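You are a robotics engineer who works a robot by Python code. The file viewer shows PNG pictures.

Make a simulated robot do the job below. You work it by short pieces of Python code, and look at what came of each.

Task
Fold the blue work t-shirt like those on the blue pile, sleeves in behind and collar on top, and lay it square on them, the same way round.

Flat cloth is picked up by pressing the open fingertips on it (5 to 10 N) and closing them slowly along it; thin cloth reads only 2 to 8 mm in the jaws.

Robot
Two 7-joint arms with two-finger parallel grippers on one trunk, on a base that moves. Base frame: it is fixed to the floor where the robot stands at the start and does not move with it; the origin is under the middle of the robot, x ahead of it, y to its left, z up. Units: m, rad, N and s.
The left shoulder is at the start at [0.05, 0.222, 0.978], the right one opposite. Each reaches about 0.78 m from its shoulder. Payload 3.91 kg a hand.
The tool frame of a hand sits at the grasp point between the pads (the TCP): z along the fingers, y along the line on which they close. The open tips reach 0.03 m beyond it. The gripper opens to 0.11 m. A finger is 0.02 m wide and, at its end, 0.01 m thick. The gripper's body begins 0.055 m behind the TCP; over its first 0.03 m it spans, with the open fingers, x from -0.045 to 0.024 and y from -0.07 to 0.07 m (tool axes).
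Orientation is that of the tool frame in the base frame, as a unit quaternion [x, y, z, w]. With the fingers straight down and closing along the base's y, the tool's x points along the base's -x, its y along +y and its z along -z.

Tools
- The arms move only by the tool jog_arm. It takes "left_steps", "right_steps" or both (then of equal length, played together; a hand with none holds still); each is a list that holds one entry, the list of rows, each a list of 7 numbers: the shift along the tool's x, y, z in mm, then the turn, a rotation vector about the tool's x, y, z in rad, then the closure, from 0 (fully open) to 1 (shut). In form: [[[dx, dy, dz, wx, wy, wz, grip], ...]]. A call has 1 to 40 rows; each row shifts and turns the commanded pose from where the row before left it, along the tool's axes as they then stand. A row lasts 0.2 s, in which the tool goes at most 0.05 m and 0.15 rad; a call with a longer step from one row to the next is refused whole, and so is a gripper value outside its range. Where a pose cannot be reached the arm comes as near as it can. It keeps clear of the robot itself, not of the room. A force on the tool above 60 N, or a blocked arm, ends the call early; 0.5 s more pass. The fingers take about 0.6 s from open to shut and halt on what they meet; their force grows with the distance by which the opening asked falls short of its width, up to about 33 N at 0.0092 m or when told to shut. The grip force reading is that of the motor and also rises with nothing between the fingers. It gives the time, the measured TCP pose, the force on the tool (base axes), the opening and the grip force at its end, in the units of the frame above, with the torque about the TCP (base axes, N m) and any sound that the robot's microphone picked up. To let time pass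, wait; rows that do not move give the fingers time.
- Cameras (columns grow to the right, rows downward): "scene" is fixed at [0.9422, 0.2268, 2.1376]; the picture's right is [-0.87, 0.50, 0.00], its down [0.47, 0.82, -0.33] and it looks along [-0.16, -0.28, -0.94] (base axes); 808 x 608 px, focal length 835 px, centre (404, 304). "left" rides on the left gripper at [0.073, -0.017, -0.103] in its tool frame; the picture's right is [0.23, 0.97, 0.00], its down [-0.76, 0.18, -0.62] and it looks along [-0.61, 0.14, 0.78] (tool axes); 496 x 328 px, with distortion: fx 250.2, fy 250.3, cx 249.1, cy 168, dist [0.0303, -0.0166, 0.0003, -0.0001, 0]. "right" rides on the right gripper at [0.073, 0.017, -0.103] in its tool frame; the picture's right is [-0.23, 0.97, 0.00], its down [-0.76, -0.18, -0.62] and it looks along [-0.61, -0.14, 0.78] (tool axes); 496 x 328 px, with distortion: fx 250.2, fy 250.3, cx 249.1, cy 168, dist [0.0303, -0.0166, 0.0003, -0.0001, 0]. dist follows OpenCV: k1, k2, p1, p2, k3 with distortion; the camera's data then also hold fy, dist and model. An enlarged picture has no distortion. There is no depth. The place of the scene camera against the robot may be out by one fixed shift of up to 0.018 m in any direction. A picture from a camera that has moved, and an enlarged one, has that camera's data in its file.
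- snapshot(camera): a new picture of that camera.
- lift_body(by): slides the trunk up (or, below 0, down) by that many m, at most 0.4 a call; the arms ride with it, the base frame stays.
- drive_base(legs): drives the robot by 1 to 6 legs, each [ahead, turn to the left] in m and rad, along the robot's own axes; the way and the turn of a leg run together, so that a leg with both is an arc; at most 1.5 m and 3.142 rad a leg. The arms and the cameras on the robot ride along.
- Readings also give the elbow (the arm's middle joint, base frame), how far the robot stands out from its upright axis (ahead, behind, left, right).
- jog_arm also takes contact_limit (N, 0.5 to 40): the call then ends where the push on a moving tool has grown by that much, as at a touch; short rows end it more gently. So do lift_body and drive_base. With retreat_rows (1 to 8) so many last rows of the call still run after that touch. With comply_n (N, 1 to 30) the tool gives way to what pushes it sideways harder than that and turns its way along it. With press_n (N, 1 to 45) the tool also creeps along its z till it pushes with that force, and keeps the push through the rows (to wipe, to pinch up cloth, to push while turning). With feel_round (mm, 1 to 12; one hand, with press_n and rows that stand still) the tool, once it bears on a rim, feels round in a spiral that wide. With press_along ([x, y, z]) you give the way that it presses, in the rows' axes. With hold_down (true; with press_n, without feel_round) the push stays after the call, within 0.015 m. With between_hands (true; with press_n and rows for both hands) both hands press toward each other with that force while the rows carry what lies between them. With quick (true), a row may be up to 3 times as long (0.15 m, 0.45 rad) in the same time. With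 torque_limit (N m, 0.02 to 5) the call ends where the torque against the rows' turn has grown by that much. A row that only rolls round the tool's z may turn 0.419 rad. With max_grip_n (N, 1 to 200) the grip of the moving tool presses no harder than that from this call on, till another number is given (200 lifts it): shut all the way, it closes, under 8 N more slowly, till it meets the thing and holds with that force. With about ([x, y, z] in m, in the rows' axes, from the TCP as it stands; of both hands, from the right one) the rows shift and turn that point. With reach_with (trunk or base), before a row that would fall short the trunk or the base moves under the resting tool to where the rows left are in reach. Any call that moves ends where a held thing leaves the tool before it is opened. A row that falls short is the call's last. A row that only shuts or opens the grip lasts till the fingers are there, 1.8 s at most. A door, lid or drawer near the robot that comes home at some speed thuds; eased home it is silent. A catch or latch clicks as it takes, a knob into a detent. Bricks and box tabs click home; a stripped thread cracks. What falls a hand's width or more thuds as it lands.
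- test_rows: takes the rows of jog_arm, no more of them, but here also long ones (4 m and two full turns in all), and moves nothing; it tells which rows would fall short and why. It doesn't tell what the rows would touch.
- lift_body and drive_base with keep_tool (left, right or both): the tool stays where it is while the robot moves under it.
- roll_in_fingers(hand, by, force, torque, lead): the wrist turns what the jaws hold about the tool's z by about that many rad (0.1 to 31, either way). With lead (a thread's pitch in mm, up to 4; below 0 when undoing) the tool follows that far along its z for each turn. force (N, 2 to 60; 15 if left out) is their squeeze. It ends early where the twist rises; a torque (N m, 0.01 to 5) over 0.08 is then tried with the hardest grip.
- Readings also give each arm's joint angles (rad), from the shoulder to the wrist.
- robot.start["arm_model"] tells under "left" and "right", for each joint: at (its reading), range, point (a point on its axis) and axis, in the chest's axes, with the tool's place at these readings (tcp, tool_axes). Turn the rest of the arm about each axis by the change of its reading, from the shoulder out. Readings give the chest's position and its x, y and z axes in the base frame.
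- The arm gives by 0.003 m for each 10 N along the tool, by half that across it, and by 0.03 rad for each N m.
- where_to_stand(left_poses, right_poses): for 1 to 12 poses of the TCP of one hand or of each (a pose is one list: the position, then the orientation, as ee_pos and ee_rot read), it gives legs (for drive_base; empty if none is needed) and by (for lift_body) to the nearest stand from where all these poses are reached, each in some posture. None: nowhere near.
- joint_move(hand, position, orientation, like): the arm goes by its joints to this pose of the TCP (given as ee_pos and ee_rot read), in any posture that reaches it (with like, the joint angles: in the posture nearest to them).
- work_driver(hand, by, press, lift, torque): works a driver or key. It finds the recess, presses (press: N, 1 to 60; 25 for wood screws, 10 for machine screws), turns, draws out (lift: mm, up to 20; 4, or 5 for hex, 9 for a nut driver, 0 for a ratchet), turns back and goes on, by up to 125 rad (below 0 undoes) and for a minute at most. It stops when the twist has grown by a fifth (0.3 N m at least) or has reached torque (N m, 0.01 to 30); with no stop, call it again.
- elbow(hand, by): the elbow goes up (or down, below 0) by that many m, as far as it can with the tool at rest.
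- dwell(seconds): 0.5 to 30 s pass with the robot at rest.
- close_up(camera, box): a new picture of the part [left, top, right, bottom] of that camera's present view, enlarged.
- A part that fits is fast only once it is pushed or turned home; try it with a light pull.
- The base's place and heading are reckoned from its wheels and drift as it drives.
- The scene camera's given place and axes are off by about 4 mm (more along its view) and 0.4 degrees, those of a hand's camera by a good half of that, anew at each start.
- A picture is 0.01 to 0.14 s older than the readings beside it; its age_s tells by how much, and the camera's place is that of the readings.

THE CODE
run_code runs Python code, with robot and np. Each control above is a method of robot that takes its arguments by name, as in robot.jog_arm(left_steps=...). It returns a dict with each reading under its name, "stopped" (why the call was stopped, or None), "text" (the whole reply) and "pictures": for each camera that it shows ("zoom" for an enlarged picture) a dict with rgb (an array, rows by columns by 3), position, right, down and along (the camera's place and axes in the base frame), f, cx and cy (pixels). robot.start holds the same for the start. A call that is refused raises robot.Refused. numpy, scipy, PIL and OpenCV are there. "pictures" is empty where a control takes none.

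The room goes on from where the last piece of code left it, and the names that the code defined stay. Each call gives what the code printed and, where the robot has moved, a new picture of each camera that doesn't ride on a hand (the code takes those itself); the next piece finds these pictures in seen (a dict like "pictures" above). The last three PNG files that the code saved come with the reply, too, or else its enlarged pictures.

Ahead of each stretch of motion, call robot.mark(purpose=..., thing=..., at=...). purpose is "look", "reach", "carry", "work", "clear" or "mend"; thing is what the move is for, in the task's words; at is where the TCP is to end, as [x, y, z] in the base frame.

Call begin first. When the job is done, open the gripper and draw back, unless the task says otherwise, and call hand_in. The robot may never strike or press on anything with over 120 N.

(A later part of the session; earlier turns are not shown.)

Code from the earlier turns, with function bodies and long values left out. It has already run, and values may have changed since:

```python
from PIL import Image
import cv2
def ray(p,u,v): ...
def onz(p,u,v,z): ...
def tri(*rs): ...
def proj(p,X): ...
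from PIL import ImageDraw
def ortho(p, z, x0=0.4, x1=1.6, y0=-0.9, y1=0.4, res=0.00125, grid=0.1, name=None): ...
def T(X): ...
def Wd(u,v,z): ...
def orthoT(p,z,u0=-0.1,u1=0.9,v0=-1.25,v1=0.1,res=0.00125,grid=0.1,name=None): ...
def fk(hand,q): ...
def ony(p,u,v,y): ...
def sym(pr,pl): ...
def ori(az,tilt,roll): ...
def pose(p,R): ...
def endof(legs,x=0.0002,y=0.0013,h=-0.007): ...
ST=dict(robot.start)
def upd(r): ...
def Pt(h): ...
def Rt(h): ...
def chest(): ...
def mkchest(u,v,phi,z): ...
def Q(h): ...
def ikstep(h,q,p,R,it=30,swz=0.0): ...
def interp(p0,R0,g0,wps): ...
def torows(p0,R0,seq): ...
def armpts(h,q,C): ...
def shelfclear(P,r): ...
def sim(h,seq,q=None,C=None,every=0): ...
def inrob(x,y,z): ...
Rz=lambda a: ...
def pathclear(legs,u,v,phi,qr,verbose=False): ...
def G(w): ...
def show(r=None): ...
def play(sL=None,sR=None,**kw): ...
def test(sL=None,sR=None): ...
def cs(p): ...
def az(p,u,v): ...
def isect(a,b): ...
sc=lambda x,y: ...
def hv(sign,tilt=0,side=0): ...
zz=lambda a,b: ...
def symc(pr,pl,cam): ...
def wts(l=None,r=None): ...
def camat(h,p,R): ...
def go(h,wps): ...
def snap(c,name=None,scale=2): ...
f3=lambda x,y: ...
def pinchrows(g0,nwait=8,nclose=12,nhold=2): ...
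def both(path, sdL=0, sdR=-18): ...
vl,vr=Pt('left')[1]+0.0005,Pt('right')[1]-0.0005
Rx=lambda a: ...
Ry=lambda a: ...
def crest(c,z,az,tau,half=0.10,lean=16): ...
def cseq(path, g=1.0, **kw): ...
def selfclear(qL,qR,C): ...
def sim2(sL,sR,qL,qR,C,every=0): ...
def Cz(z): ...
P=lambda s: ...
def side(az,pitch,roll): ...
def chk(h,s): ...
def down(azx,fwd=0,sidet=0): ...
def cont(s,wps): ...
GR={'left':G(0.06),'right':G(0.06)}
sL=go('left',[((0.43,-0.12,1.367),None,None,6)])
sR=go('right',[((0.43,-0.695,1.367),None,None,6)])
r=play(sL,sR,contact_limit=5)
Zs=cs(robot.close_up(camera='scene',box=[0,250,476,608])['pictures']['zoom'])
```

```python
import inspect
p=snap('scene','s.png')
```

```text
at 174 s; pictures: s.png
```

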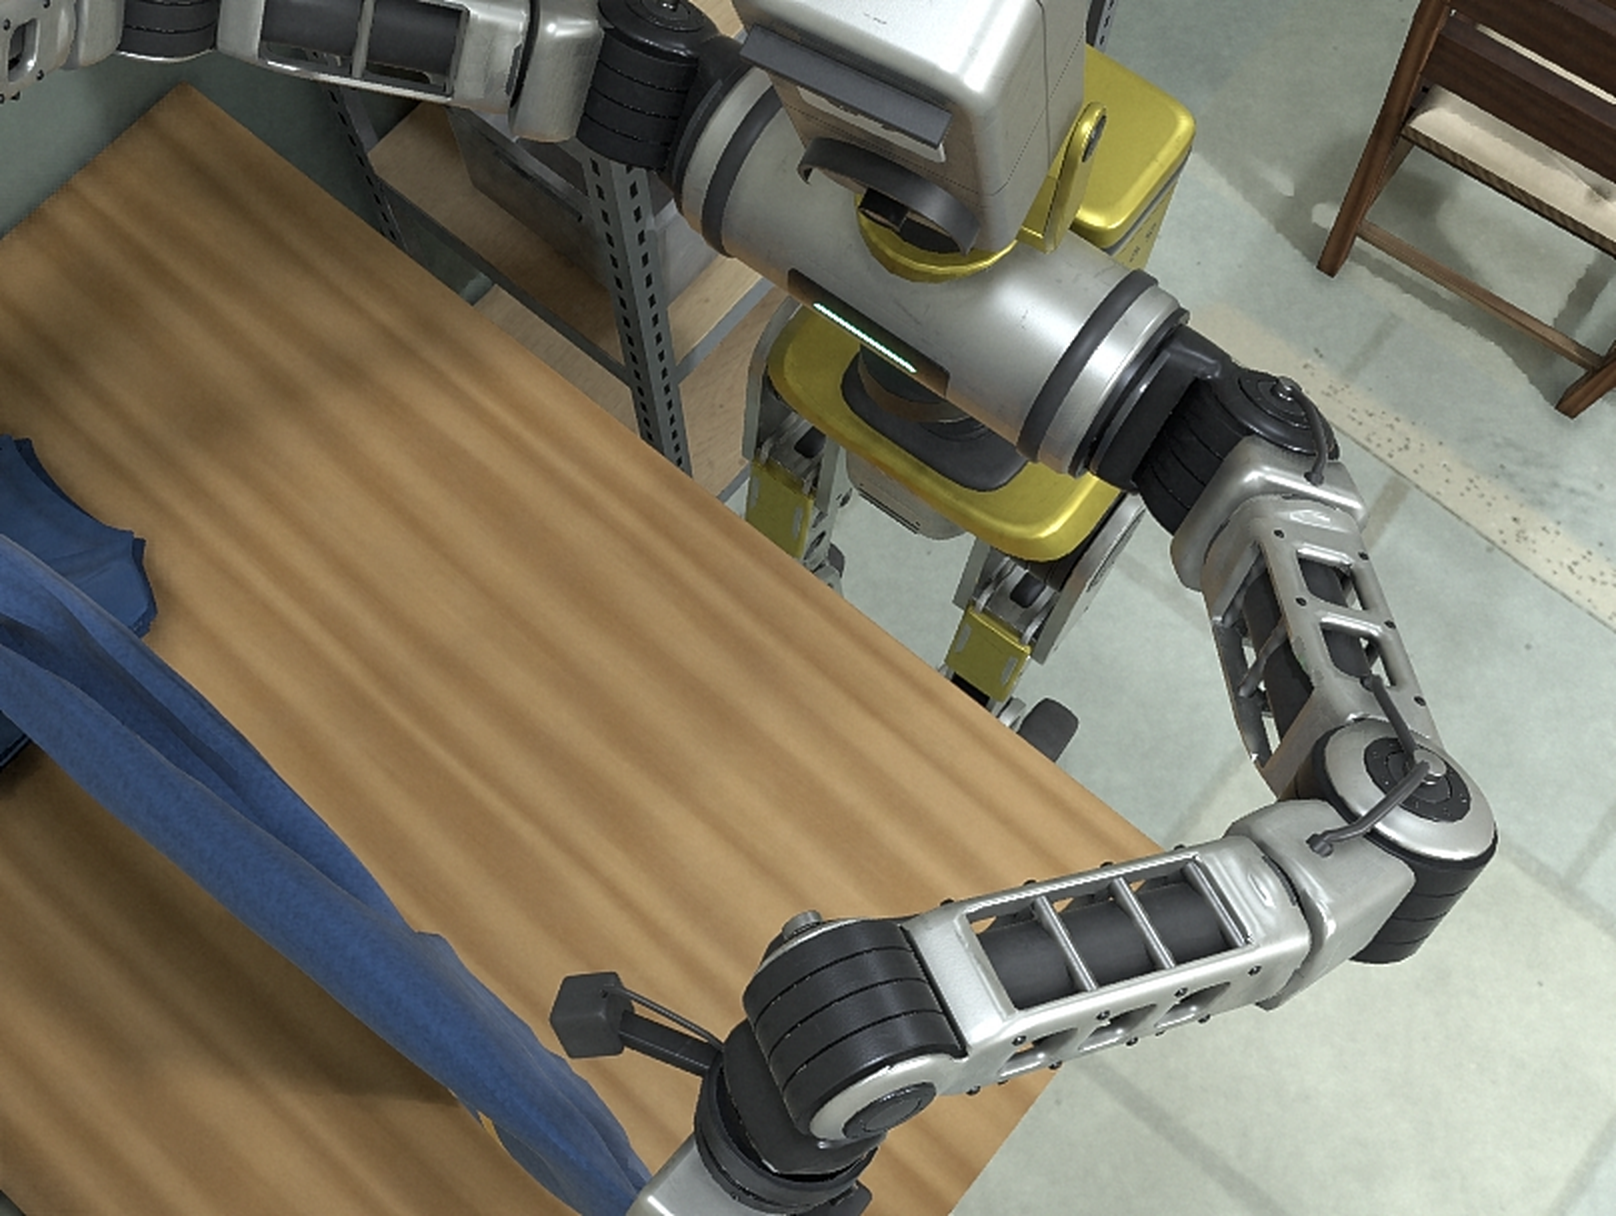

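```python
show()
pl=snap('left','l.png');pr=snap('right','r.png')
print(vl,vr)
print(down(-90,30).round(2));print(hv(-1,30).round(2));print(down(90,30).round(2));print(hv(1,30).round(2))
```

```text
left [ 0.43   -0.1202  1.3669] z [ 0.51 -0.   -0.86] x [-0. -1.  0.] w 0.0037 gf 30.5 F [ 1.1 -0.3 -2. ] elb [0.112 0.003 1.392] q [ 2.24  0.6  -1.66  1.16 -1.44  1.59 -1.06]
right [ 0.4304 -0.6949  1.3673] z [ 0.5   0.01 -0.87] x [-0.  1.  0.] w 0.0065 gf 10.2 F [-0.4  1.8 -0.5] elb [ 0.128 -0.798  1.359] q [ 2.17  0.82 -1.48  1.22 -1.59  1.73 -1.13]
chest [-0.122 -0.384  1.236] 2.8 out [0.59, 0.29, 0.44, 0.49] t 172.5
-0.1189846732088176 -0.7287809638669445
[[ 0.   -0.87  0.5 ]
 [-1.   -0.    0.  ]
 [ 0.   -0.5  -0.87]]
[[ 0.   -0.87  0.5 ]
 [-1.    0.    0.  ]
 [ 0.   -0.5  -0.87]]
[[ 0.    0.87  0.5 ]
 [ 1.   -0.    0.  ]
 [ 0.    0.5  -0.87]]
[[ 0.    0.87  0.5 ]
 [ 1.    0.    0.  ]
 [ 0.    0.5  -0.87]]
at 174 s; pictures: l.png, r.png
```

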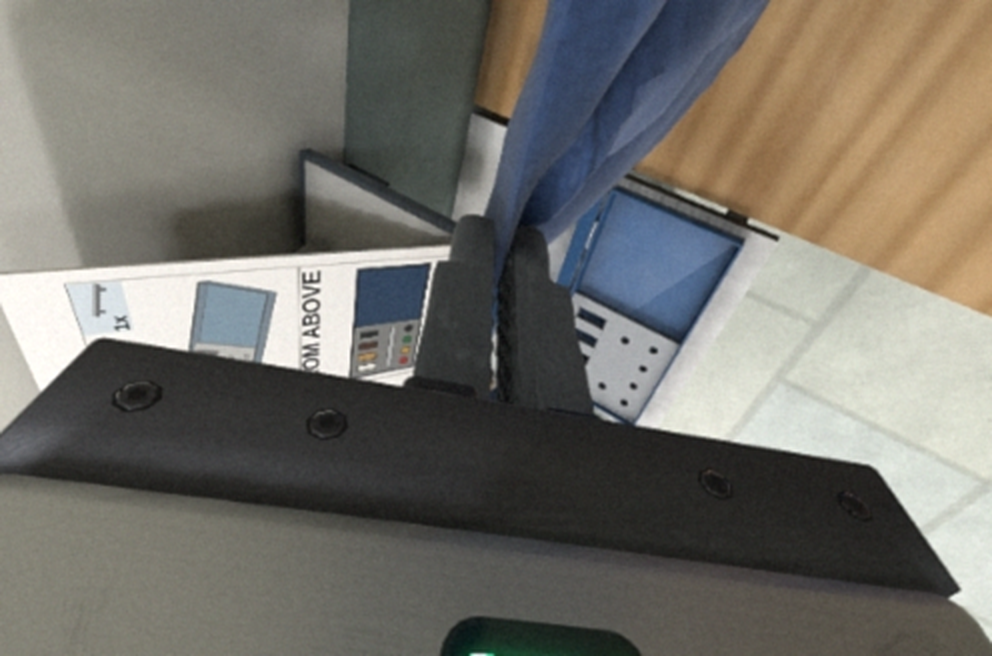

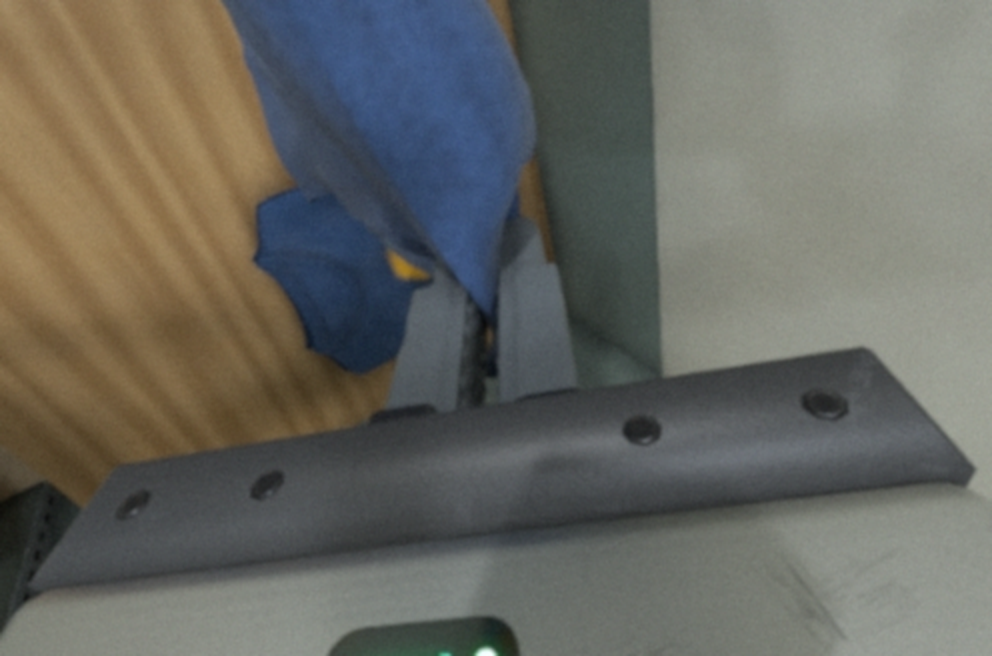

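```python
print(ST['text'][:1500])
print(T(np.array([0.9422,0.2268,2.1376])))
vl,vr=-0.120,-0.695
sL,sR=both([(0.50,1.367,38,3),(0.57,1.35,47,3),(0.575,1.28,44,3),(0.56,1.2,40,3),(0.50,1.135,32,3)],0,0)
print(chk('left',sL),chk('right',sR))
C=chest()
sim2(sL,sR,Q('left'),Q('right'),C,3)
test(sL,sR)
```

```text
time_s: 172.5
left_ee_pos: [1.0031, 0.2115, 1.3669]
left_ee_rot: [0.793, -0.551, 0.151, -0.214]
left_contact_force: [1.1, 0.1, -2.0]
left_wrist_torque: [-0.22, 0.18, -0.05]
left_width: 0.0037
left_gripper_force: 30.5
left_joint angles: [2.236, 0.602, -1.665, 1.155, -1.438, 1.587, -1.063]
left_elbow: [0.662, 0.216, 1.392]
right_ee_pos: [1.2036, -0.3271, 1.3673]
right_ee_rot: [0.55, 0.794, 0.214, 0.146]
right_contact_force: [-1.0, 1.6, -0.5]
right_wrist_torque: [-0.16, 0.08, -0.03]
right_width: 0.0065
right_gripper_force: 10.2
right_joint angles: [2.166, 0.82, -1.478, 1.216, -1.593, 1.731, -1.134]
right_elbow: [0.956, -0.529, 1.359]
left joints allow a turn about the tool's z of: [1.92, -4.014]
right joints allow a turn about the tool's z of: [4.014, -1.745]
trunk travel left (down, up): [-0.477, 0.006]
robot x, y, heading: [0.5778, -0.23, 0.412]
stands out: [0.59, 0.29, 0.44, 0.49]
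chest position: [0.5776, -0.2279, 1.2356]
chest axes: [[0.9191, 0.394, -0.0001], [-0.394, 0.9191, 0.0001], [0.0002, -0.0001, 1.0]]
[ 0.37823001 -0.08464236  2.1376    ]
(np.float64(29.5), np.float64(0.052), 15) (np.float64(29.5), np.float64(0.052), 15)
   2 [ 0.5   -0.12   1.367] q [ 2.15  0.47 -1.67  0.89 -1.51  1.41 -1.19] elb [ 0.14 -0.03  1.39] err 0.000 0.00
   5 [ 0.57 -0.12  1.35] q [ 2.04  0.33 -1.66  0.62 -1.56  1.17 -1.31] elb [ 0.17 -0.07  1.36] err 0.000 0.00
   8 [ 0.575 -0.12   1.28 ] q [ 1.95  0.4  -1.7   0.77 -1.59  1.11 -1.21] elb [ 0.17 -0.05  1.34] err 0.000 0.00
   11 [ 0.56 -0.12  1.2 ] q [ 1.87  0.51 -1.76  1.   -1.65  1.05 -1.08] elb [ 0.17 -0.02  1.31] err 0.000 0.00
   14 [ 0.5   -0.12   1.135] q [ 1.84  0.66 -1.82  1.32 -1.68  1.09 -0.91] elb [0.15 0.02 1.3 ] err 0.000 0.00
   2 [ 0.5   -0.695  1.368] q [ 2.1   0.7  -1.49  0.99 -1.68  1.52 -1.24] elb [ 0.15 -0.77  1.36] err 0.000 0.00
   5 [ 0.57  -0.695  1.351] q [ 2.01  0.59 -1.49  0.78 -1.74  1.26 -1.33] elb [ 0.18 -0.74  1.35] err 0.000 0.00
   8 [ 0.575 -0.695  1.281] q [ 1.9   0.66 -1.51  0.91 -1.75  1.2  -1.26] elb [ 0.18 -0.76  1.32] err 0.000 0.00
   11 [ 0.56  -0.695  1.201] q [ 1.78  0.77 -1.55  1.11 -1.78  1.14 -1.14] elb [ 0.17 -0.78  1.28] err 0.000 0.00
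   14 [ 0.5   -0.695  1.136] q [ 1.72  0.93 -1.6   1.4  -1.78  1.2  -1.01] elb [ 0.14 -0.82  1.26] err 0.000 0.00
L [0.    0.    0.431 0.371] R [0.    0.    0.065 0.371] arm-arm, arm-body [0.334 0.157]
test: every row is in reach
at 174 s; pictures: scene
```

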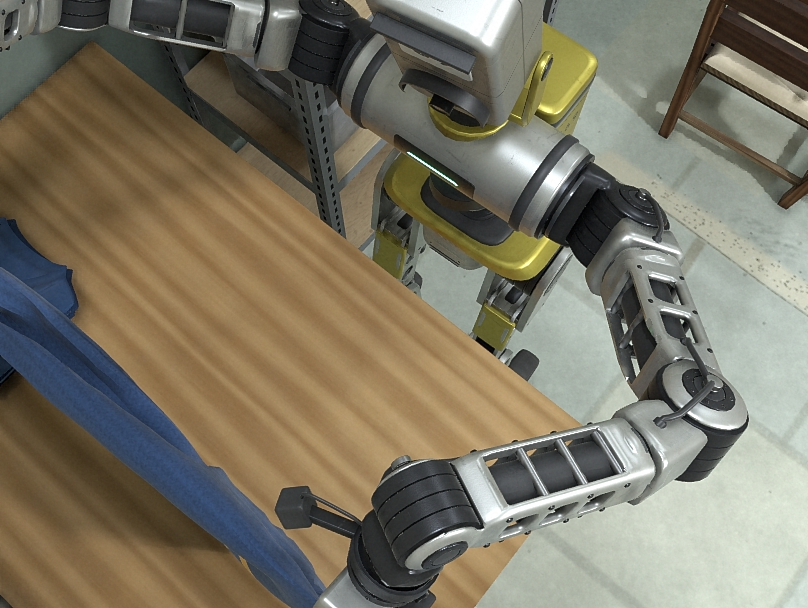

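```python
robot.mark(purpose='mend',thing='blue work t-shirt',at=list(map(float,Wd(0.46,vl,1.10))))
sL,sR=both([(0.50,1.372,38,3),(0.57,1.36,47,3),(0.58,1.28,44,3),(0.565,1.2,40,3),(0.51,1.14,33,3),(0.46,1.10,27,3)],0,0)
print(sim2(sL,sR,Q('left'),Q('right'),C,0))
r=play(sL,sR)
p=snap('scene','s.png');pl=snap('left','l.png');pr=snap('right','r.png')
```

```text
L [0.    0.    0.431 0.371] R [0.    0.    0.064 0.371] arm-arm, arm-body [0.334 0.153]
(array([ 1.82855721,  0.74359872, -1.85013434,  1.47931269, -1.6833947 ,
        1.12174846, -0.8355601 ]), array([ 1.68986767,  1.01773825, -1.62438383,  1.55439512, -1.77884162,
        1.22987342, -0.94464658]))
stopped: None
left [ 0.4593 -0.119   1.1009] z [ 0.46  0.   -0.89] x [ 0. -1. -0.] w 0.0037 gf 30.1 F [2.8 0.6 0.4] elb [0.132 0.04  1.289] q [ 1.83  0.75 -1.85  1.48 -1.69  1.12 -0.83]
right [ 0.4592 -0.6956  1.1008] z [ 0.45 -0.   -0.89] x [0.01 1.   0.  ] w 0.0065 gf 9.4 F [-1.1  1.   0.5] elb [ 0.123 -0.838  1.255] q [ 1.69  1.02 -1.63  1.56 -1.78  1.23 -0.94]
chest [-0.122 -0.384  1.235] 2.8 out [0.62, 0.29, 0.48, 0.53] t 177.9
at 180 s; pictures: scene, s.png, l.png, r.png
```

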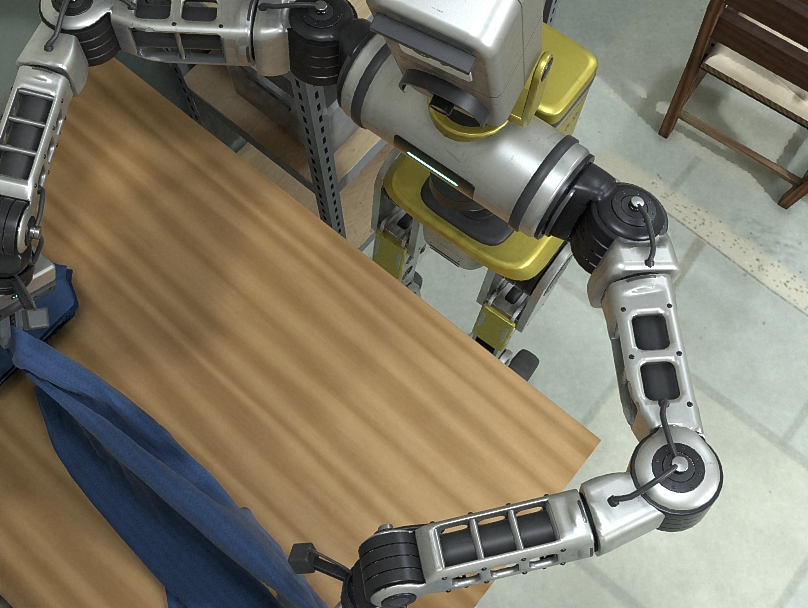

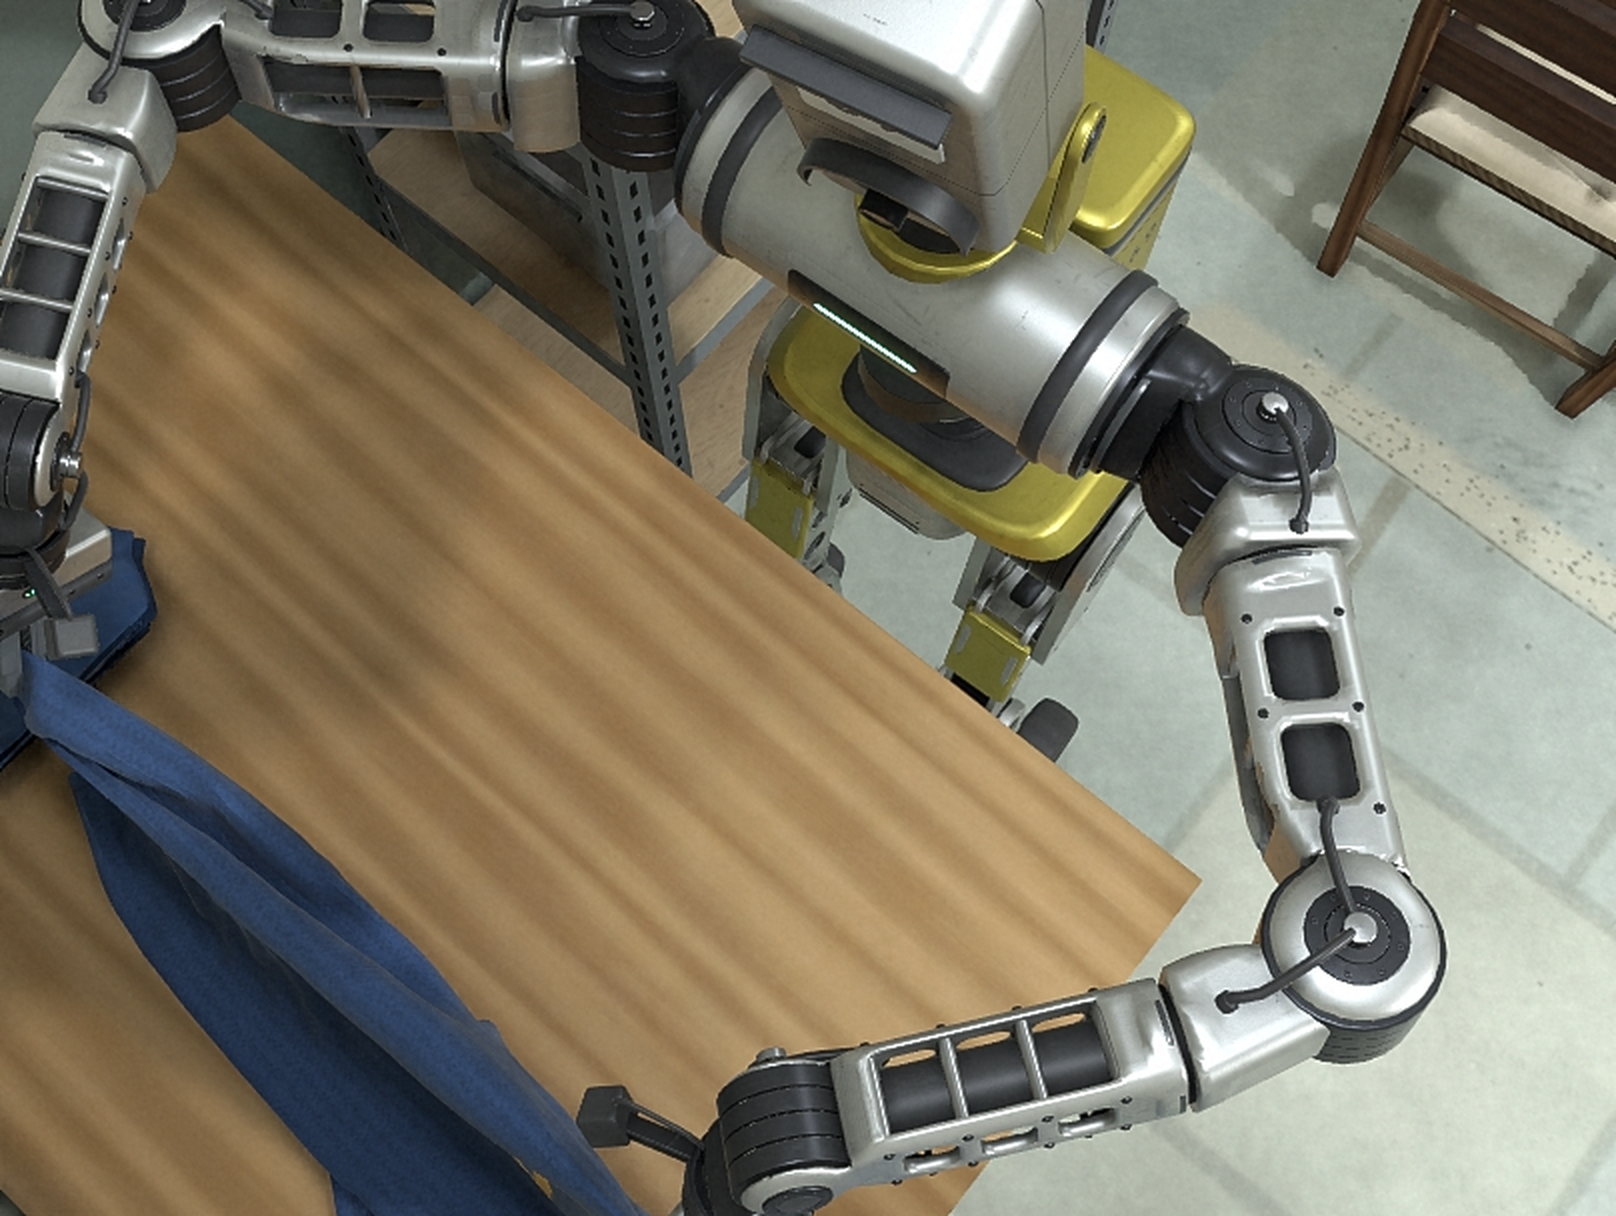

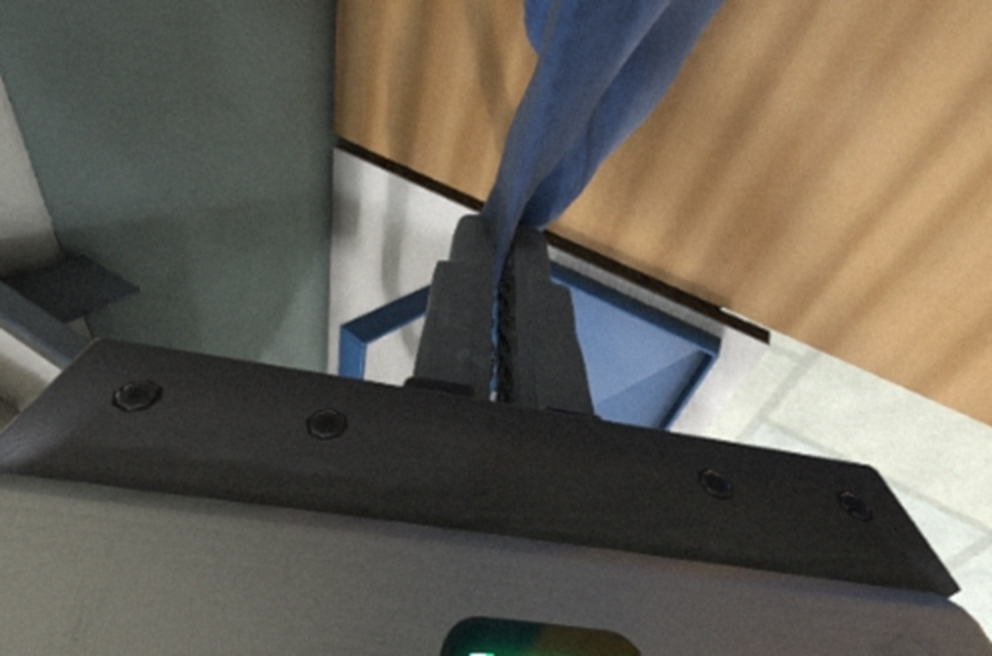

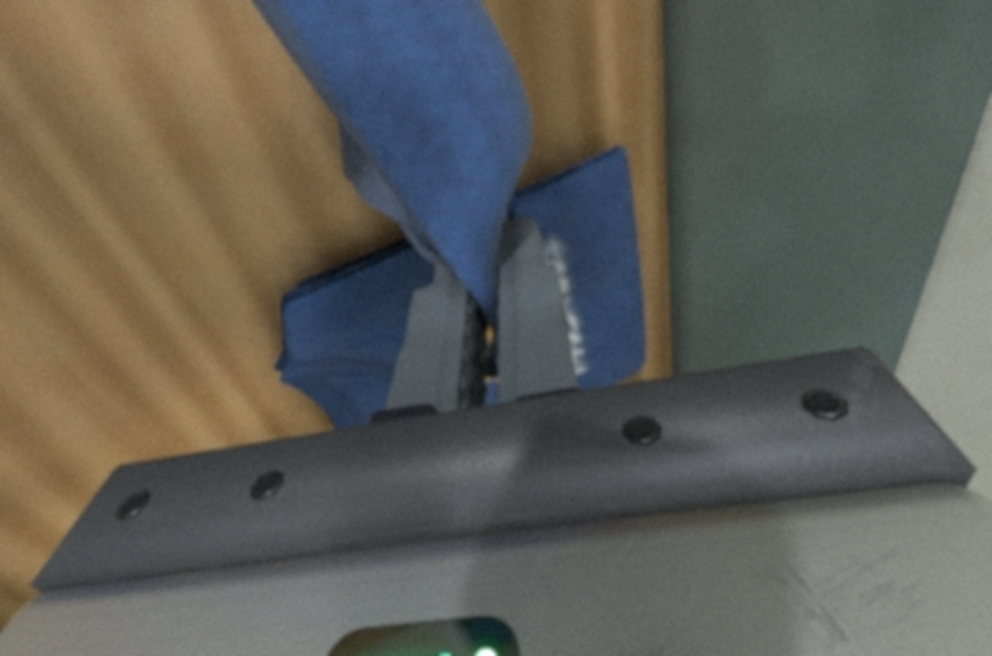

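```python
robot.mark(purpose='mend',thing='blue work t-shirt',at=list(map(float,Wd(0.27,vl,0.94))))
C2=Cz(1.107)
sL,sR=both([(0.38,1.04,22,3),(0.27,0.94,15,5)],0,-8)
qL,_=sim('left',go('left',[(Pt('left'),None,None,5)]),Q('left'),C2);qR,w_=sim('right',go('right',[(Pt('right'),None,None,5)]),Q('right'),C2);print(w_)
sim2(sL,sR,qL[-1],qR[-1],C2,0)
r=upd(robot.lift_body(by=1.107-chest()[0][2],keep_tool='both'));show(r)
sL,sR=both([(0.38,1.04,22,3),(0.27,0.94,15,5)],0,-8)
C=chest();sim2(sL,sR,Q('left'),Q('right'),C,0);print(chk('left',sL),chk('right',sR))
r=play(sL,sR)
p=snap('scene','s.png');pl=snap('left','l.png');pr=snap('right','r.png')
```

```text
[0.    0.    0.065 0.242]
L [0.    0.    0.431 0.242] R [0.    0.    0.039 0.242] arm-arm, arm-body [0.334 0.179]
stopped: None
left [ 0.4597 -0.1193  1.1009] z [ 0.46  0.   -0.89] x [ 0. -1. -0.] w 0.0037 gf 30.3 F [ 0.  -0.8  1.1] elb [0.129 0.022 1.212] q [ 2.03  0.68 -1.77  1.33 -1.52  1.36 -0.97]
right [ 0.4596 -0.6948  1.1014] z [ 0.45 -0.   -0.89] x [0. 1. 0.] w 0.0065 gf 9.1 F [0.1 2.1 1.5] elb [ 0.133 -0.82   1.174] q [ 1.92  0.93 -1.56  1.4  -1.65  1.5  -1.04]
chest [-0.122 -0.384  1.106] 2.8 out [0.62, 0.29, 0.46, 0.51] t 182.6
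L [0.    0.    0.431 0.241] R [0.    0.    0.039 0.241] arm-arm, arm-body [0.334 0.179]
(np.float64(33.4), np.float64(0.03), 8) (np.float64(33.3), np.float64(0.054), 8)
stopped: None
left [ 0.2682 -0.1194  0.9403] z [ 0.25 -0.01 -0.97] x [-0.   -1.    0.01] w 0.0037 gf 30.6 F [ 2.5 -1.3  1.3] elb [0.042 0.108 1.152] q [ 1.94  1.12 -1.92  2.18 -1.67  1.32 -0.56]
right [ 0.2687 -0.6958  0.9414] z [ 0.26 -0.14 -0.96] x [ 0.04  0.99 -0.13] w 0.0063 gf 8.9 F [-0.   0.8 -0.4] elb [ 0.03  -0.887  1.117] q [ 1.74  1.37 -1.69  2.25 -1.81  1.54 -0.63]
chest [-0.122 -0.384  1.106] 2.8 out [0.44, 0.29, 0.55, 0.57] t 184.7
at 185 s; pictures: scene, s.png, l.png, r.png
```

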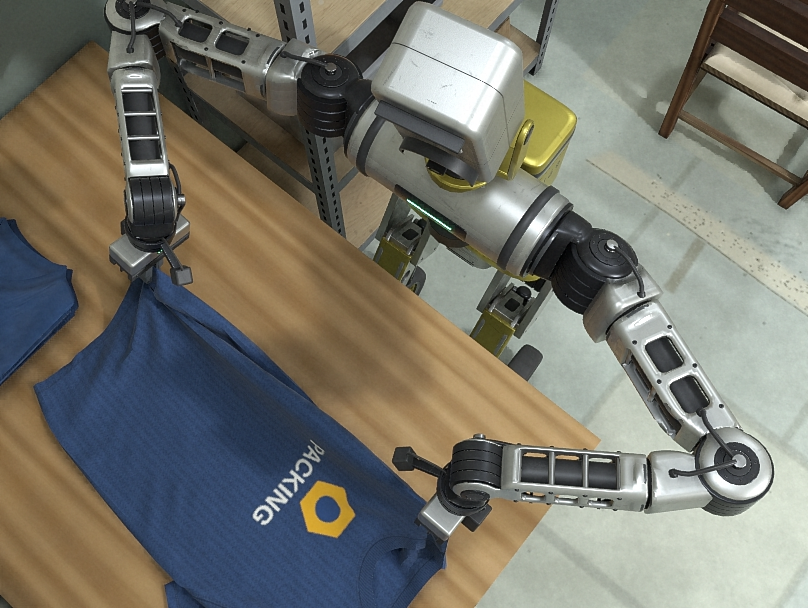

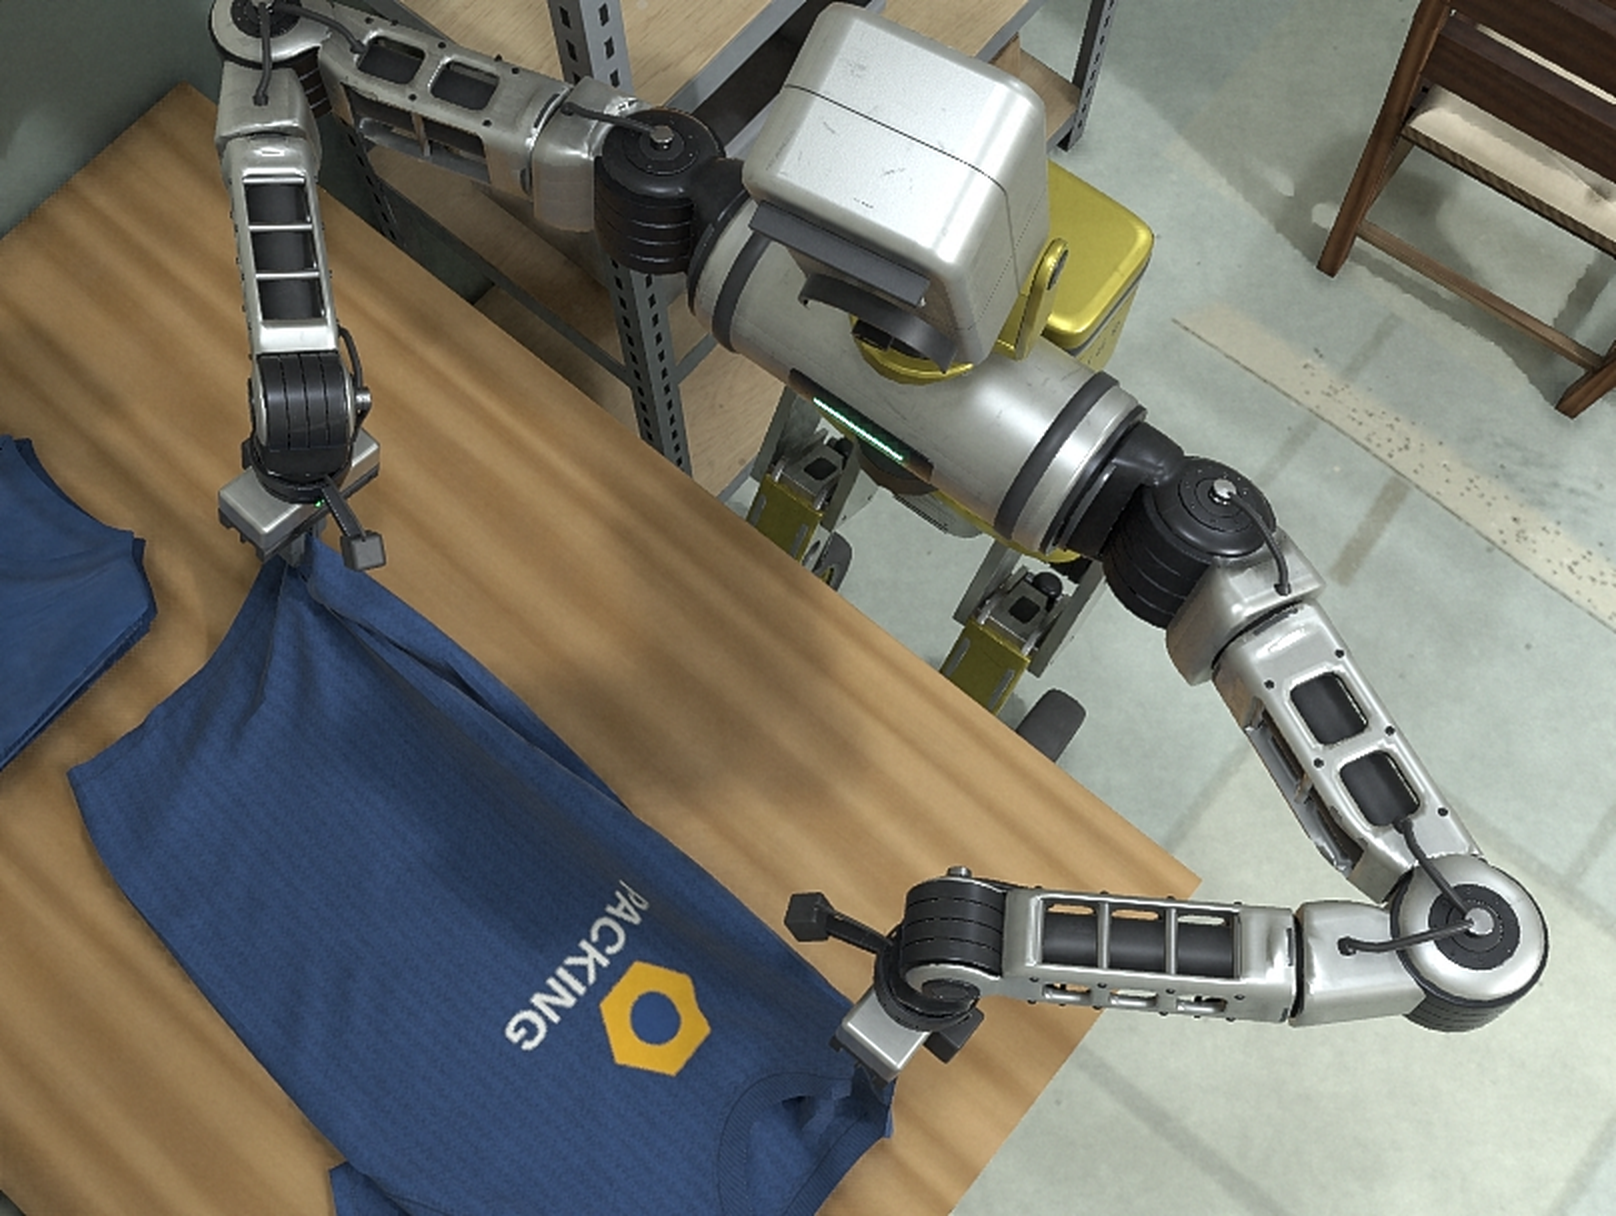

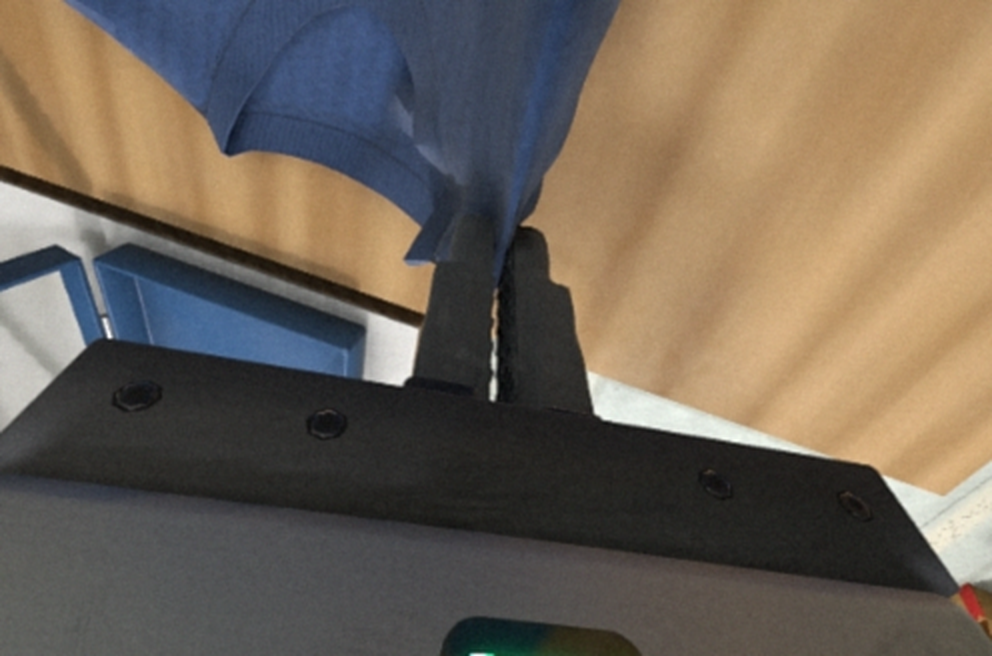

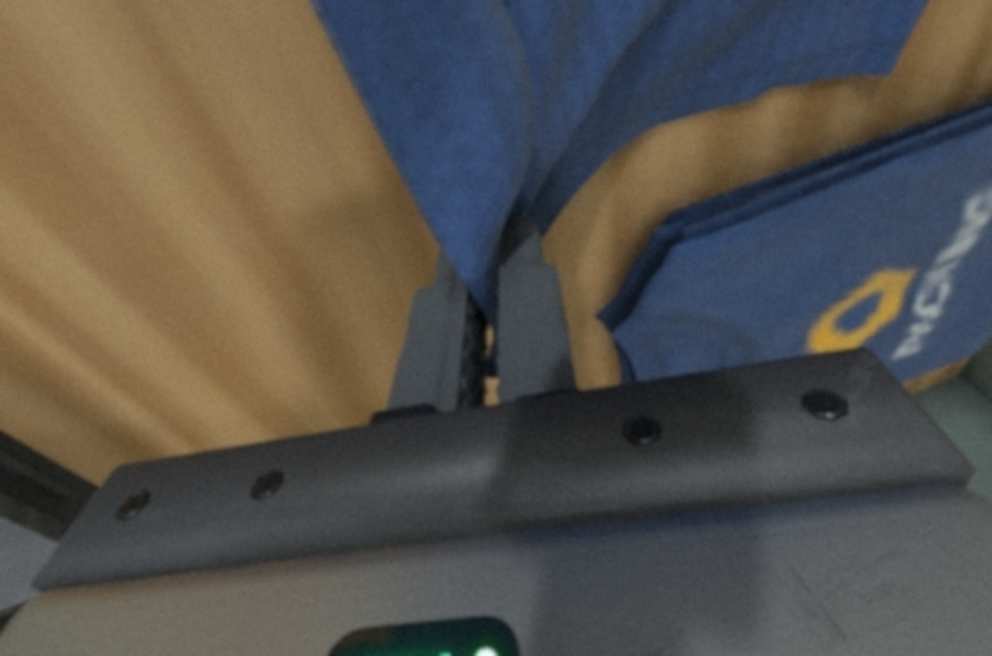

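```python
orthoT(p,0.80,u0=0.0,u1=0.8,v0=-0.95,v1=0.05,res=0.0009,name='o.png')
z=robot.close_up(camera='scene',box=[60,220,330,420])['pictures']['zoom'];Image.fromarray(z['rgb']).save('z.png')
```

```text
at 185 s; pictures: o.png, z.png
```

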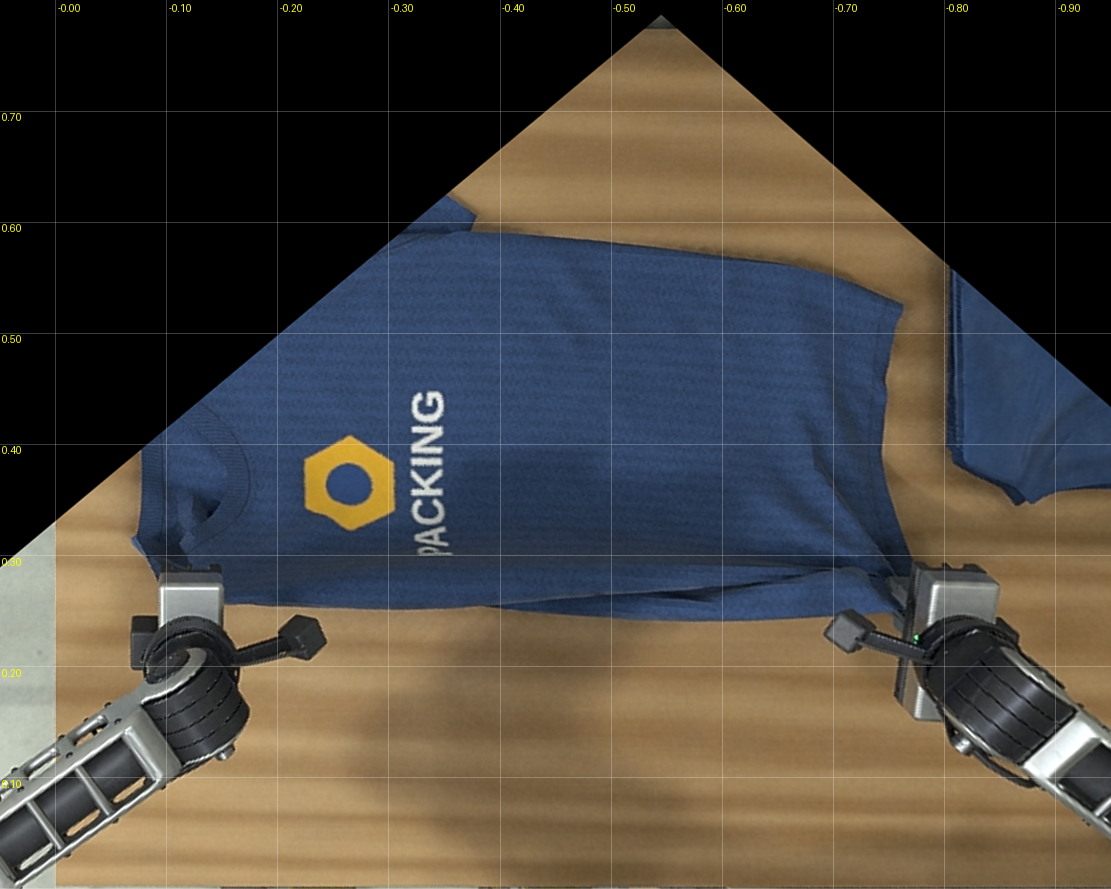

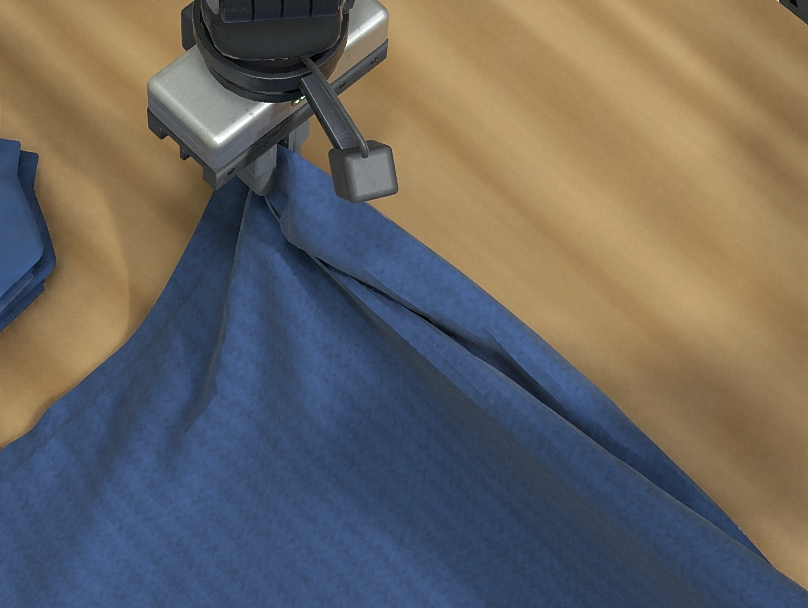

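```python
def mosaic(u0,u1,v0,v1,z=0.80,res=0.0006,tile=200,name=None,enh=True):
    p=snap('scene')
    cor=np.array([Wd(a,b,z) for a in (u0,u1) for b in (v0,v1)]);uv=proj(p,cor)
    x0,y0=np.maximum(uv.min(0),0);x1,y1=np.minimum(uv.max(0),[808,608])
    W=int(round((v1-v0)/res));H=int(round((u1-u0)/res))
    acc=np.zeros((H,W,3),np.float32);wt=np.zeros((H,W),np.float32)
    th=tile*608/808
    nx=max(1,int(np.ceil((x1-x0-10)/(tile-10))));ny=max(1,int(np.ceil((y1-y0-10)/(th-10))))
    for xa in np.linspace(x0,max(x0,x1-tile),nx):
        for ya in np.linspace(y0,max(y0,y1-th),ny):
            xa_=int(min(xa,808-tile));ya_=int(min(ya,608-th))
            zz=cs(robot.close_up(camera='scene',box=[xa_,ya_,int(xa_+tile),int(ya_+th)])['pictures']['zoom'])
            im=orthoT(zz,z,u0,u1,v0,v1,res,grid=0).astype(np.float32)
            zz2=dict(zz);h_,w_=zz['rgb'].shape[:2]
            yy,xx=np.mgrid[0:h_,0:w_];m=np.minimum(np.minimum(xx,w_-1-xx),np.minimum(yy,h_-1-yy)).clip(0,60)/60*255
            zz2['rgb']=np.dstack([m]*3).astype(np.uint8)
            w=orthoT(zz2,z,u0,u1,v0,v1,res,grid=0)[...,0].astype(np.float32)**2
            acc+=im*w[...,None];wt+=w
    im=(acc/np.maximum(wt,1e-6)[...,None]).clip(0,255)
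    out=im.copy()
    if enh:
        g=im.mean(2);d=cv2.GaussianBlur(g,(0,0),1.5)-cv2.GaussianBlur(g,(0,0),14)
        out=(im*1.25+ (d*5).clip(-60,60)[...,None]).clip(0,255)
    I=Image.fromarray(out.astype(np.uint8));d=ImageDraw.Draw(I,'RGBA')
    for x in np.arange(np.ceil(u0/0.05-1e-9)*0.05,u1,0.05):
        v=(u1-x)/res; d.line([(0,v),(14,v)],fill=(255,255,0,255)); d.text((16,v-5),'%.2f'%x,fill=(255,255,0,255))
        for y in np.arange(np.ceil(v0/0.05-1e-9)*0.05,v1,0.05):
            u=(v1-y)/res; d.line([(u-3,v),(u+3,v)],fill=(255,255,0,200));d.line([(u,v-3),(u,v+3)],fill=(255,255,0,200))
    for y in np.arange(np.ceil(v0/0.05-1e-9)*0.05,v1,0.05):
        u=(v1-y)/res; d.text((u-12,2),'%.2f'%y,fill=(255,255,0,255))
    if name: I.save(name)
    return im
im=mosaic(0.2,0.66,-0.82,-0.04,name='m.png')
```

```text
at 185 s; pictures: m.png
```

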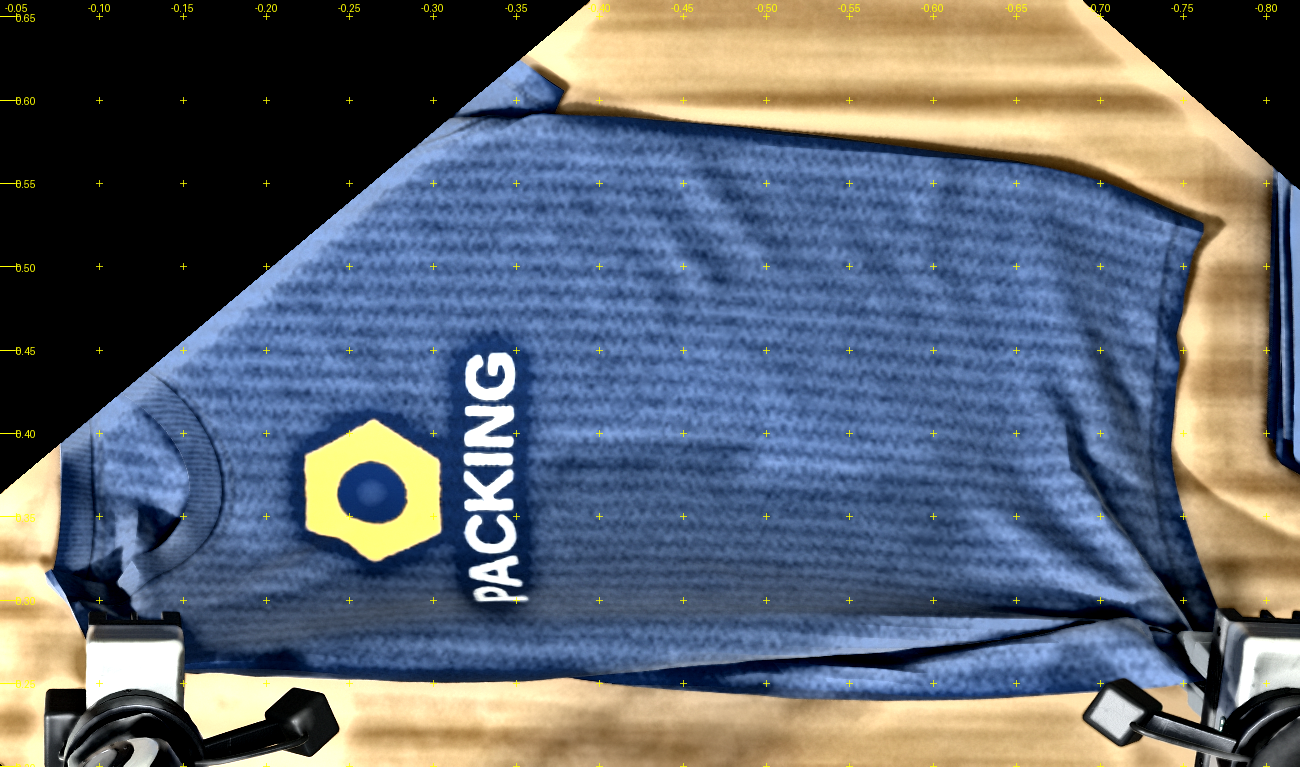

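```python
robot.mark(purpose='mend',thing='blue work t-shirt',at=list(map(float,Wd(0.192,vl,0.84))))
sL=go('left',[((0.225,vl,0.885),hv(-1,15),None,3),((0.192,vl,0.842),hv(-1,15),None,3),((0.192,vl,0.842),None,None,8)])
sR=go('right',[((0.25,-0.70,0.893),hv(1,12,-10),None,3),((0.238,-0.705,0.852),hv(1,10,-12),None,3),((0.234,-0.705,0.853),None,G(0.06),3),((0.215,-0.70,0.96),hv(1,5,-12),G(0.06),5)])
print(chk('left',sL),chk('right',sR));sim2(sL,sR,Q('left'),Q('right'),chest(),0)
r=play(sL,sR);GR['right']=G(0.06)
pr=snap('right','r.png');pl=snap('left','l.png');im=mosaic(0.05,0.66,-0.85,-0.04,name='m.png')
```

```text
(np.float64(23.4), np.float64(0.003), 14) (np.float64(21.8), np.float64(0.021), 14)
L [0.    0.    0.431 0.176] R [0.    0.    0.036 0.185] arm-arm, arm-body [0.334 0.118]
stopped: None
left [ 0.1929 -0.1199  0.8423] z [ 0.26  0.   -0.96] x [-0. -1. -0.] w 0.0037 gf 30.2 F [ 2.5 -0.2  2.3] elb [0.014 0.122 1.114] q [ 1.73  1.25 -2.11  2.42 -2.1   1.18 -0.33]
right [ 0.2146 -0.6996  0.9601] z [ 0.09 -0.21 -0.97] x [ 0.01  0.98 -0.21] w 0.0604 gf 0.0 F [-0.4  1.   0.7] elb [ 0.024 -0.888  1.122] q [ 1.81  1.39 -1.67  2.33 -1.64  1.77 -0.6 ]
chest [-0.122 -0.384  1.107] 2.8 out [0.37, 0.29, 0.56, 0.57] t 188.7
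at 189 s; pictures: scene, r.png, l.png, m.png
```

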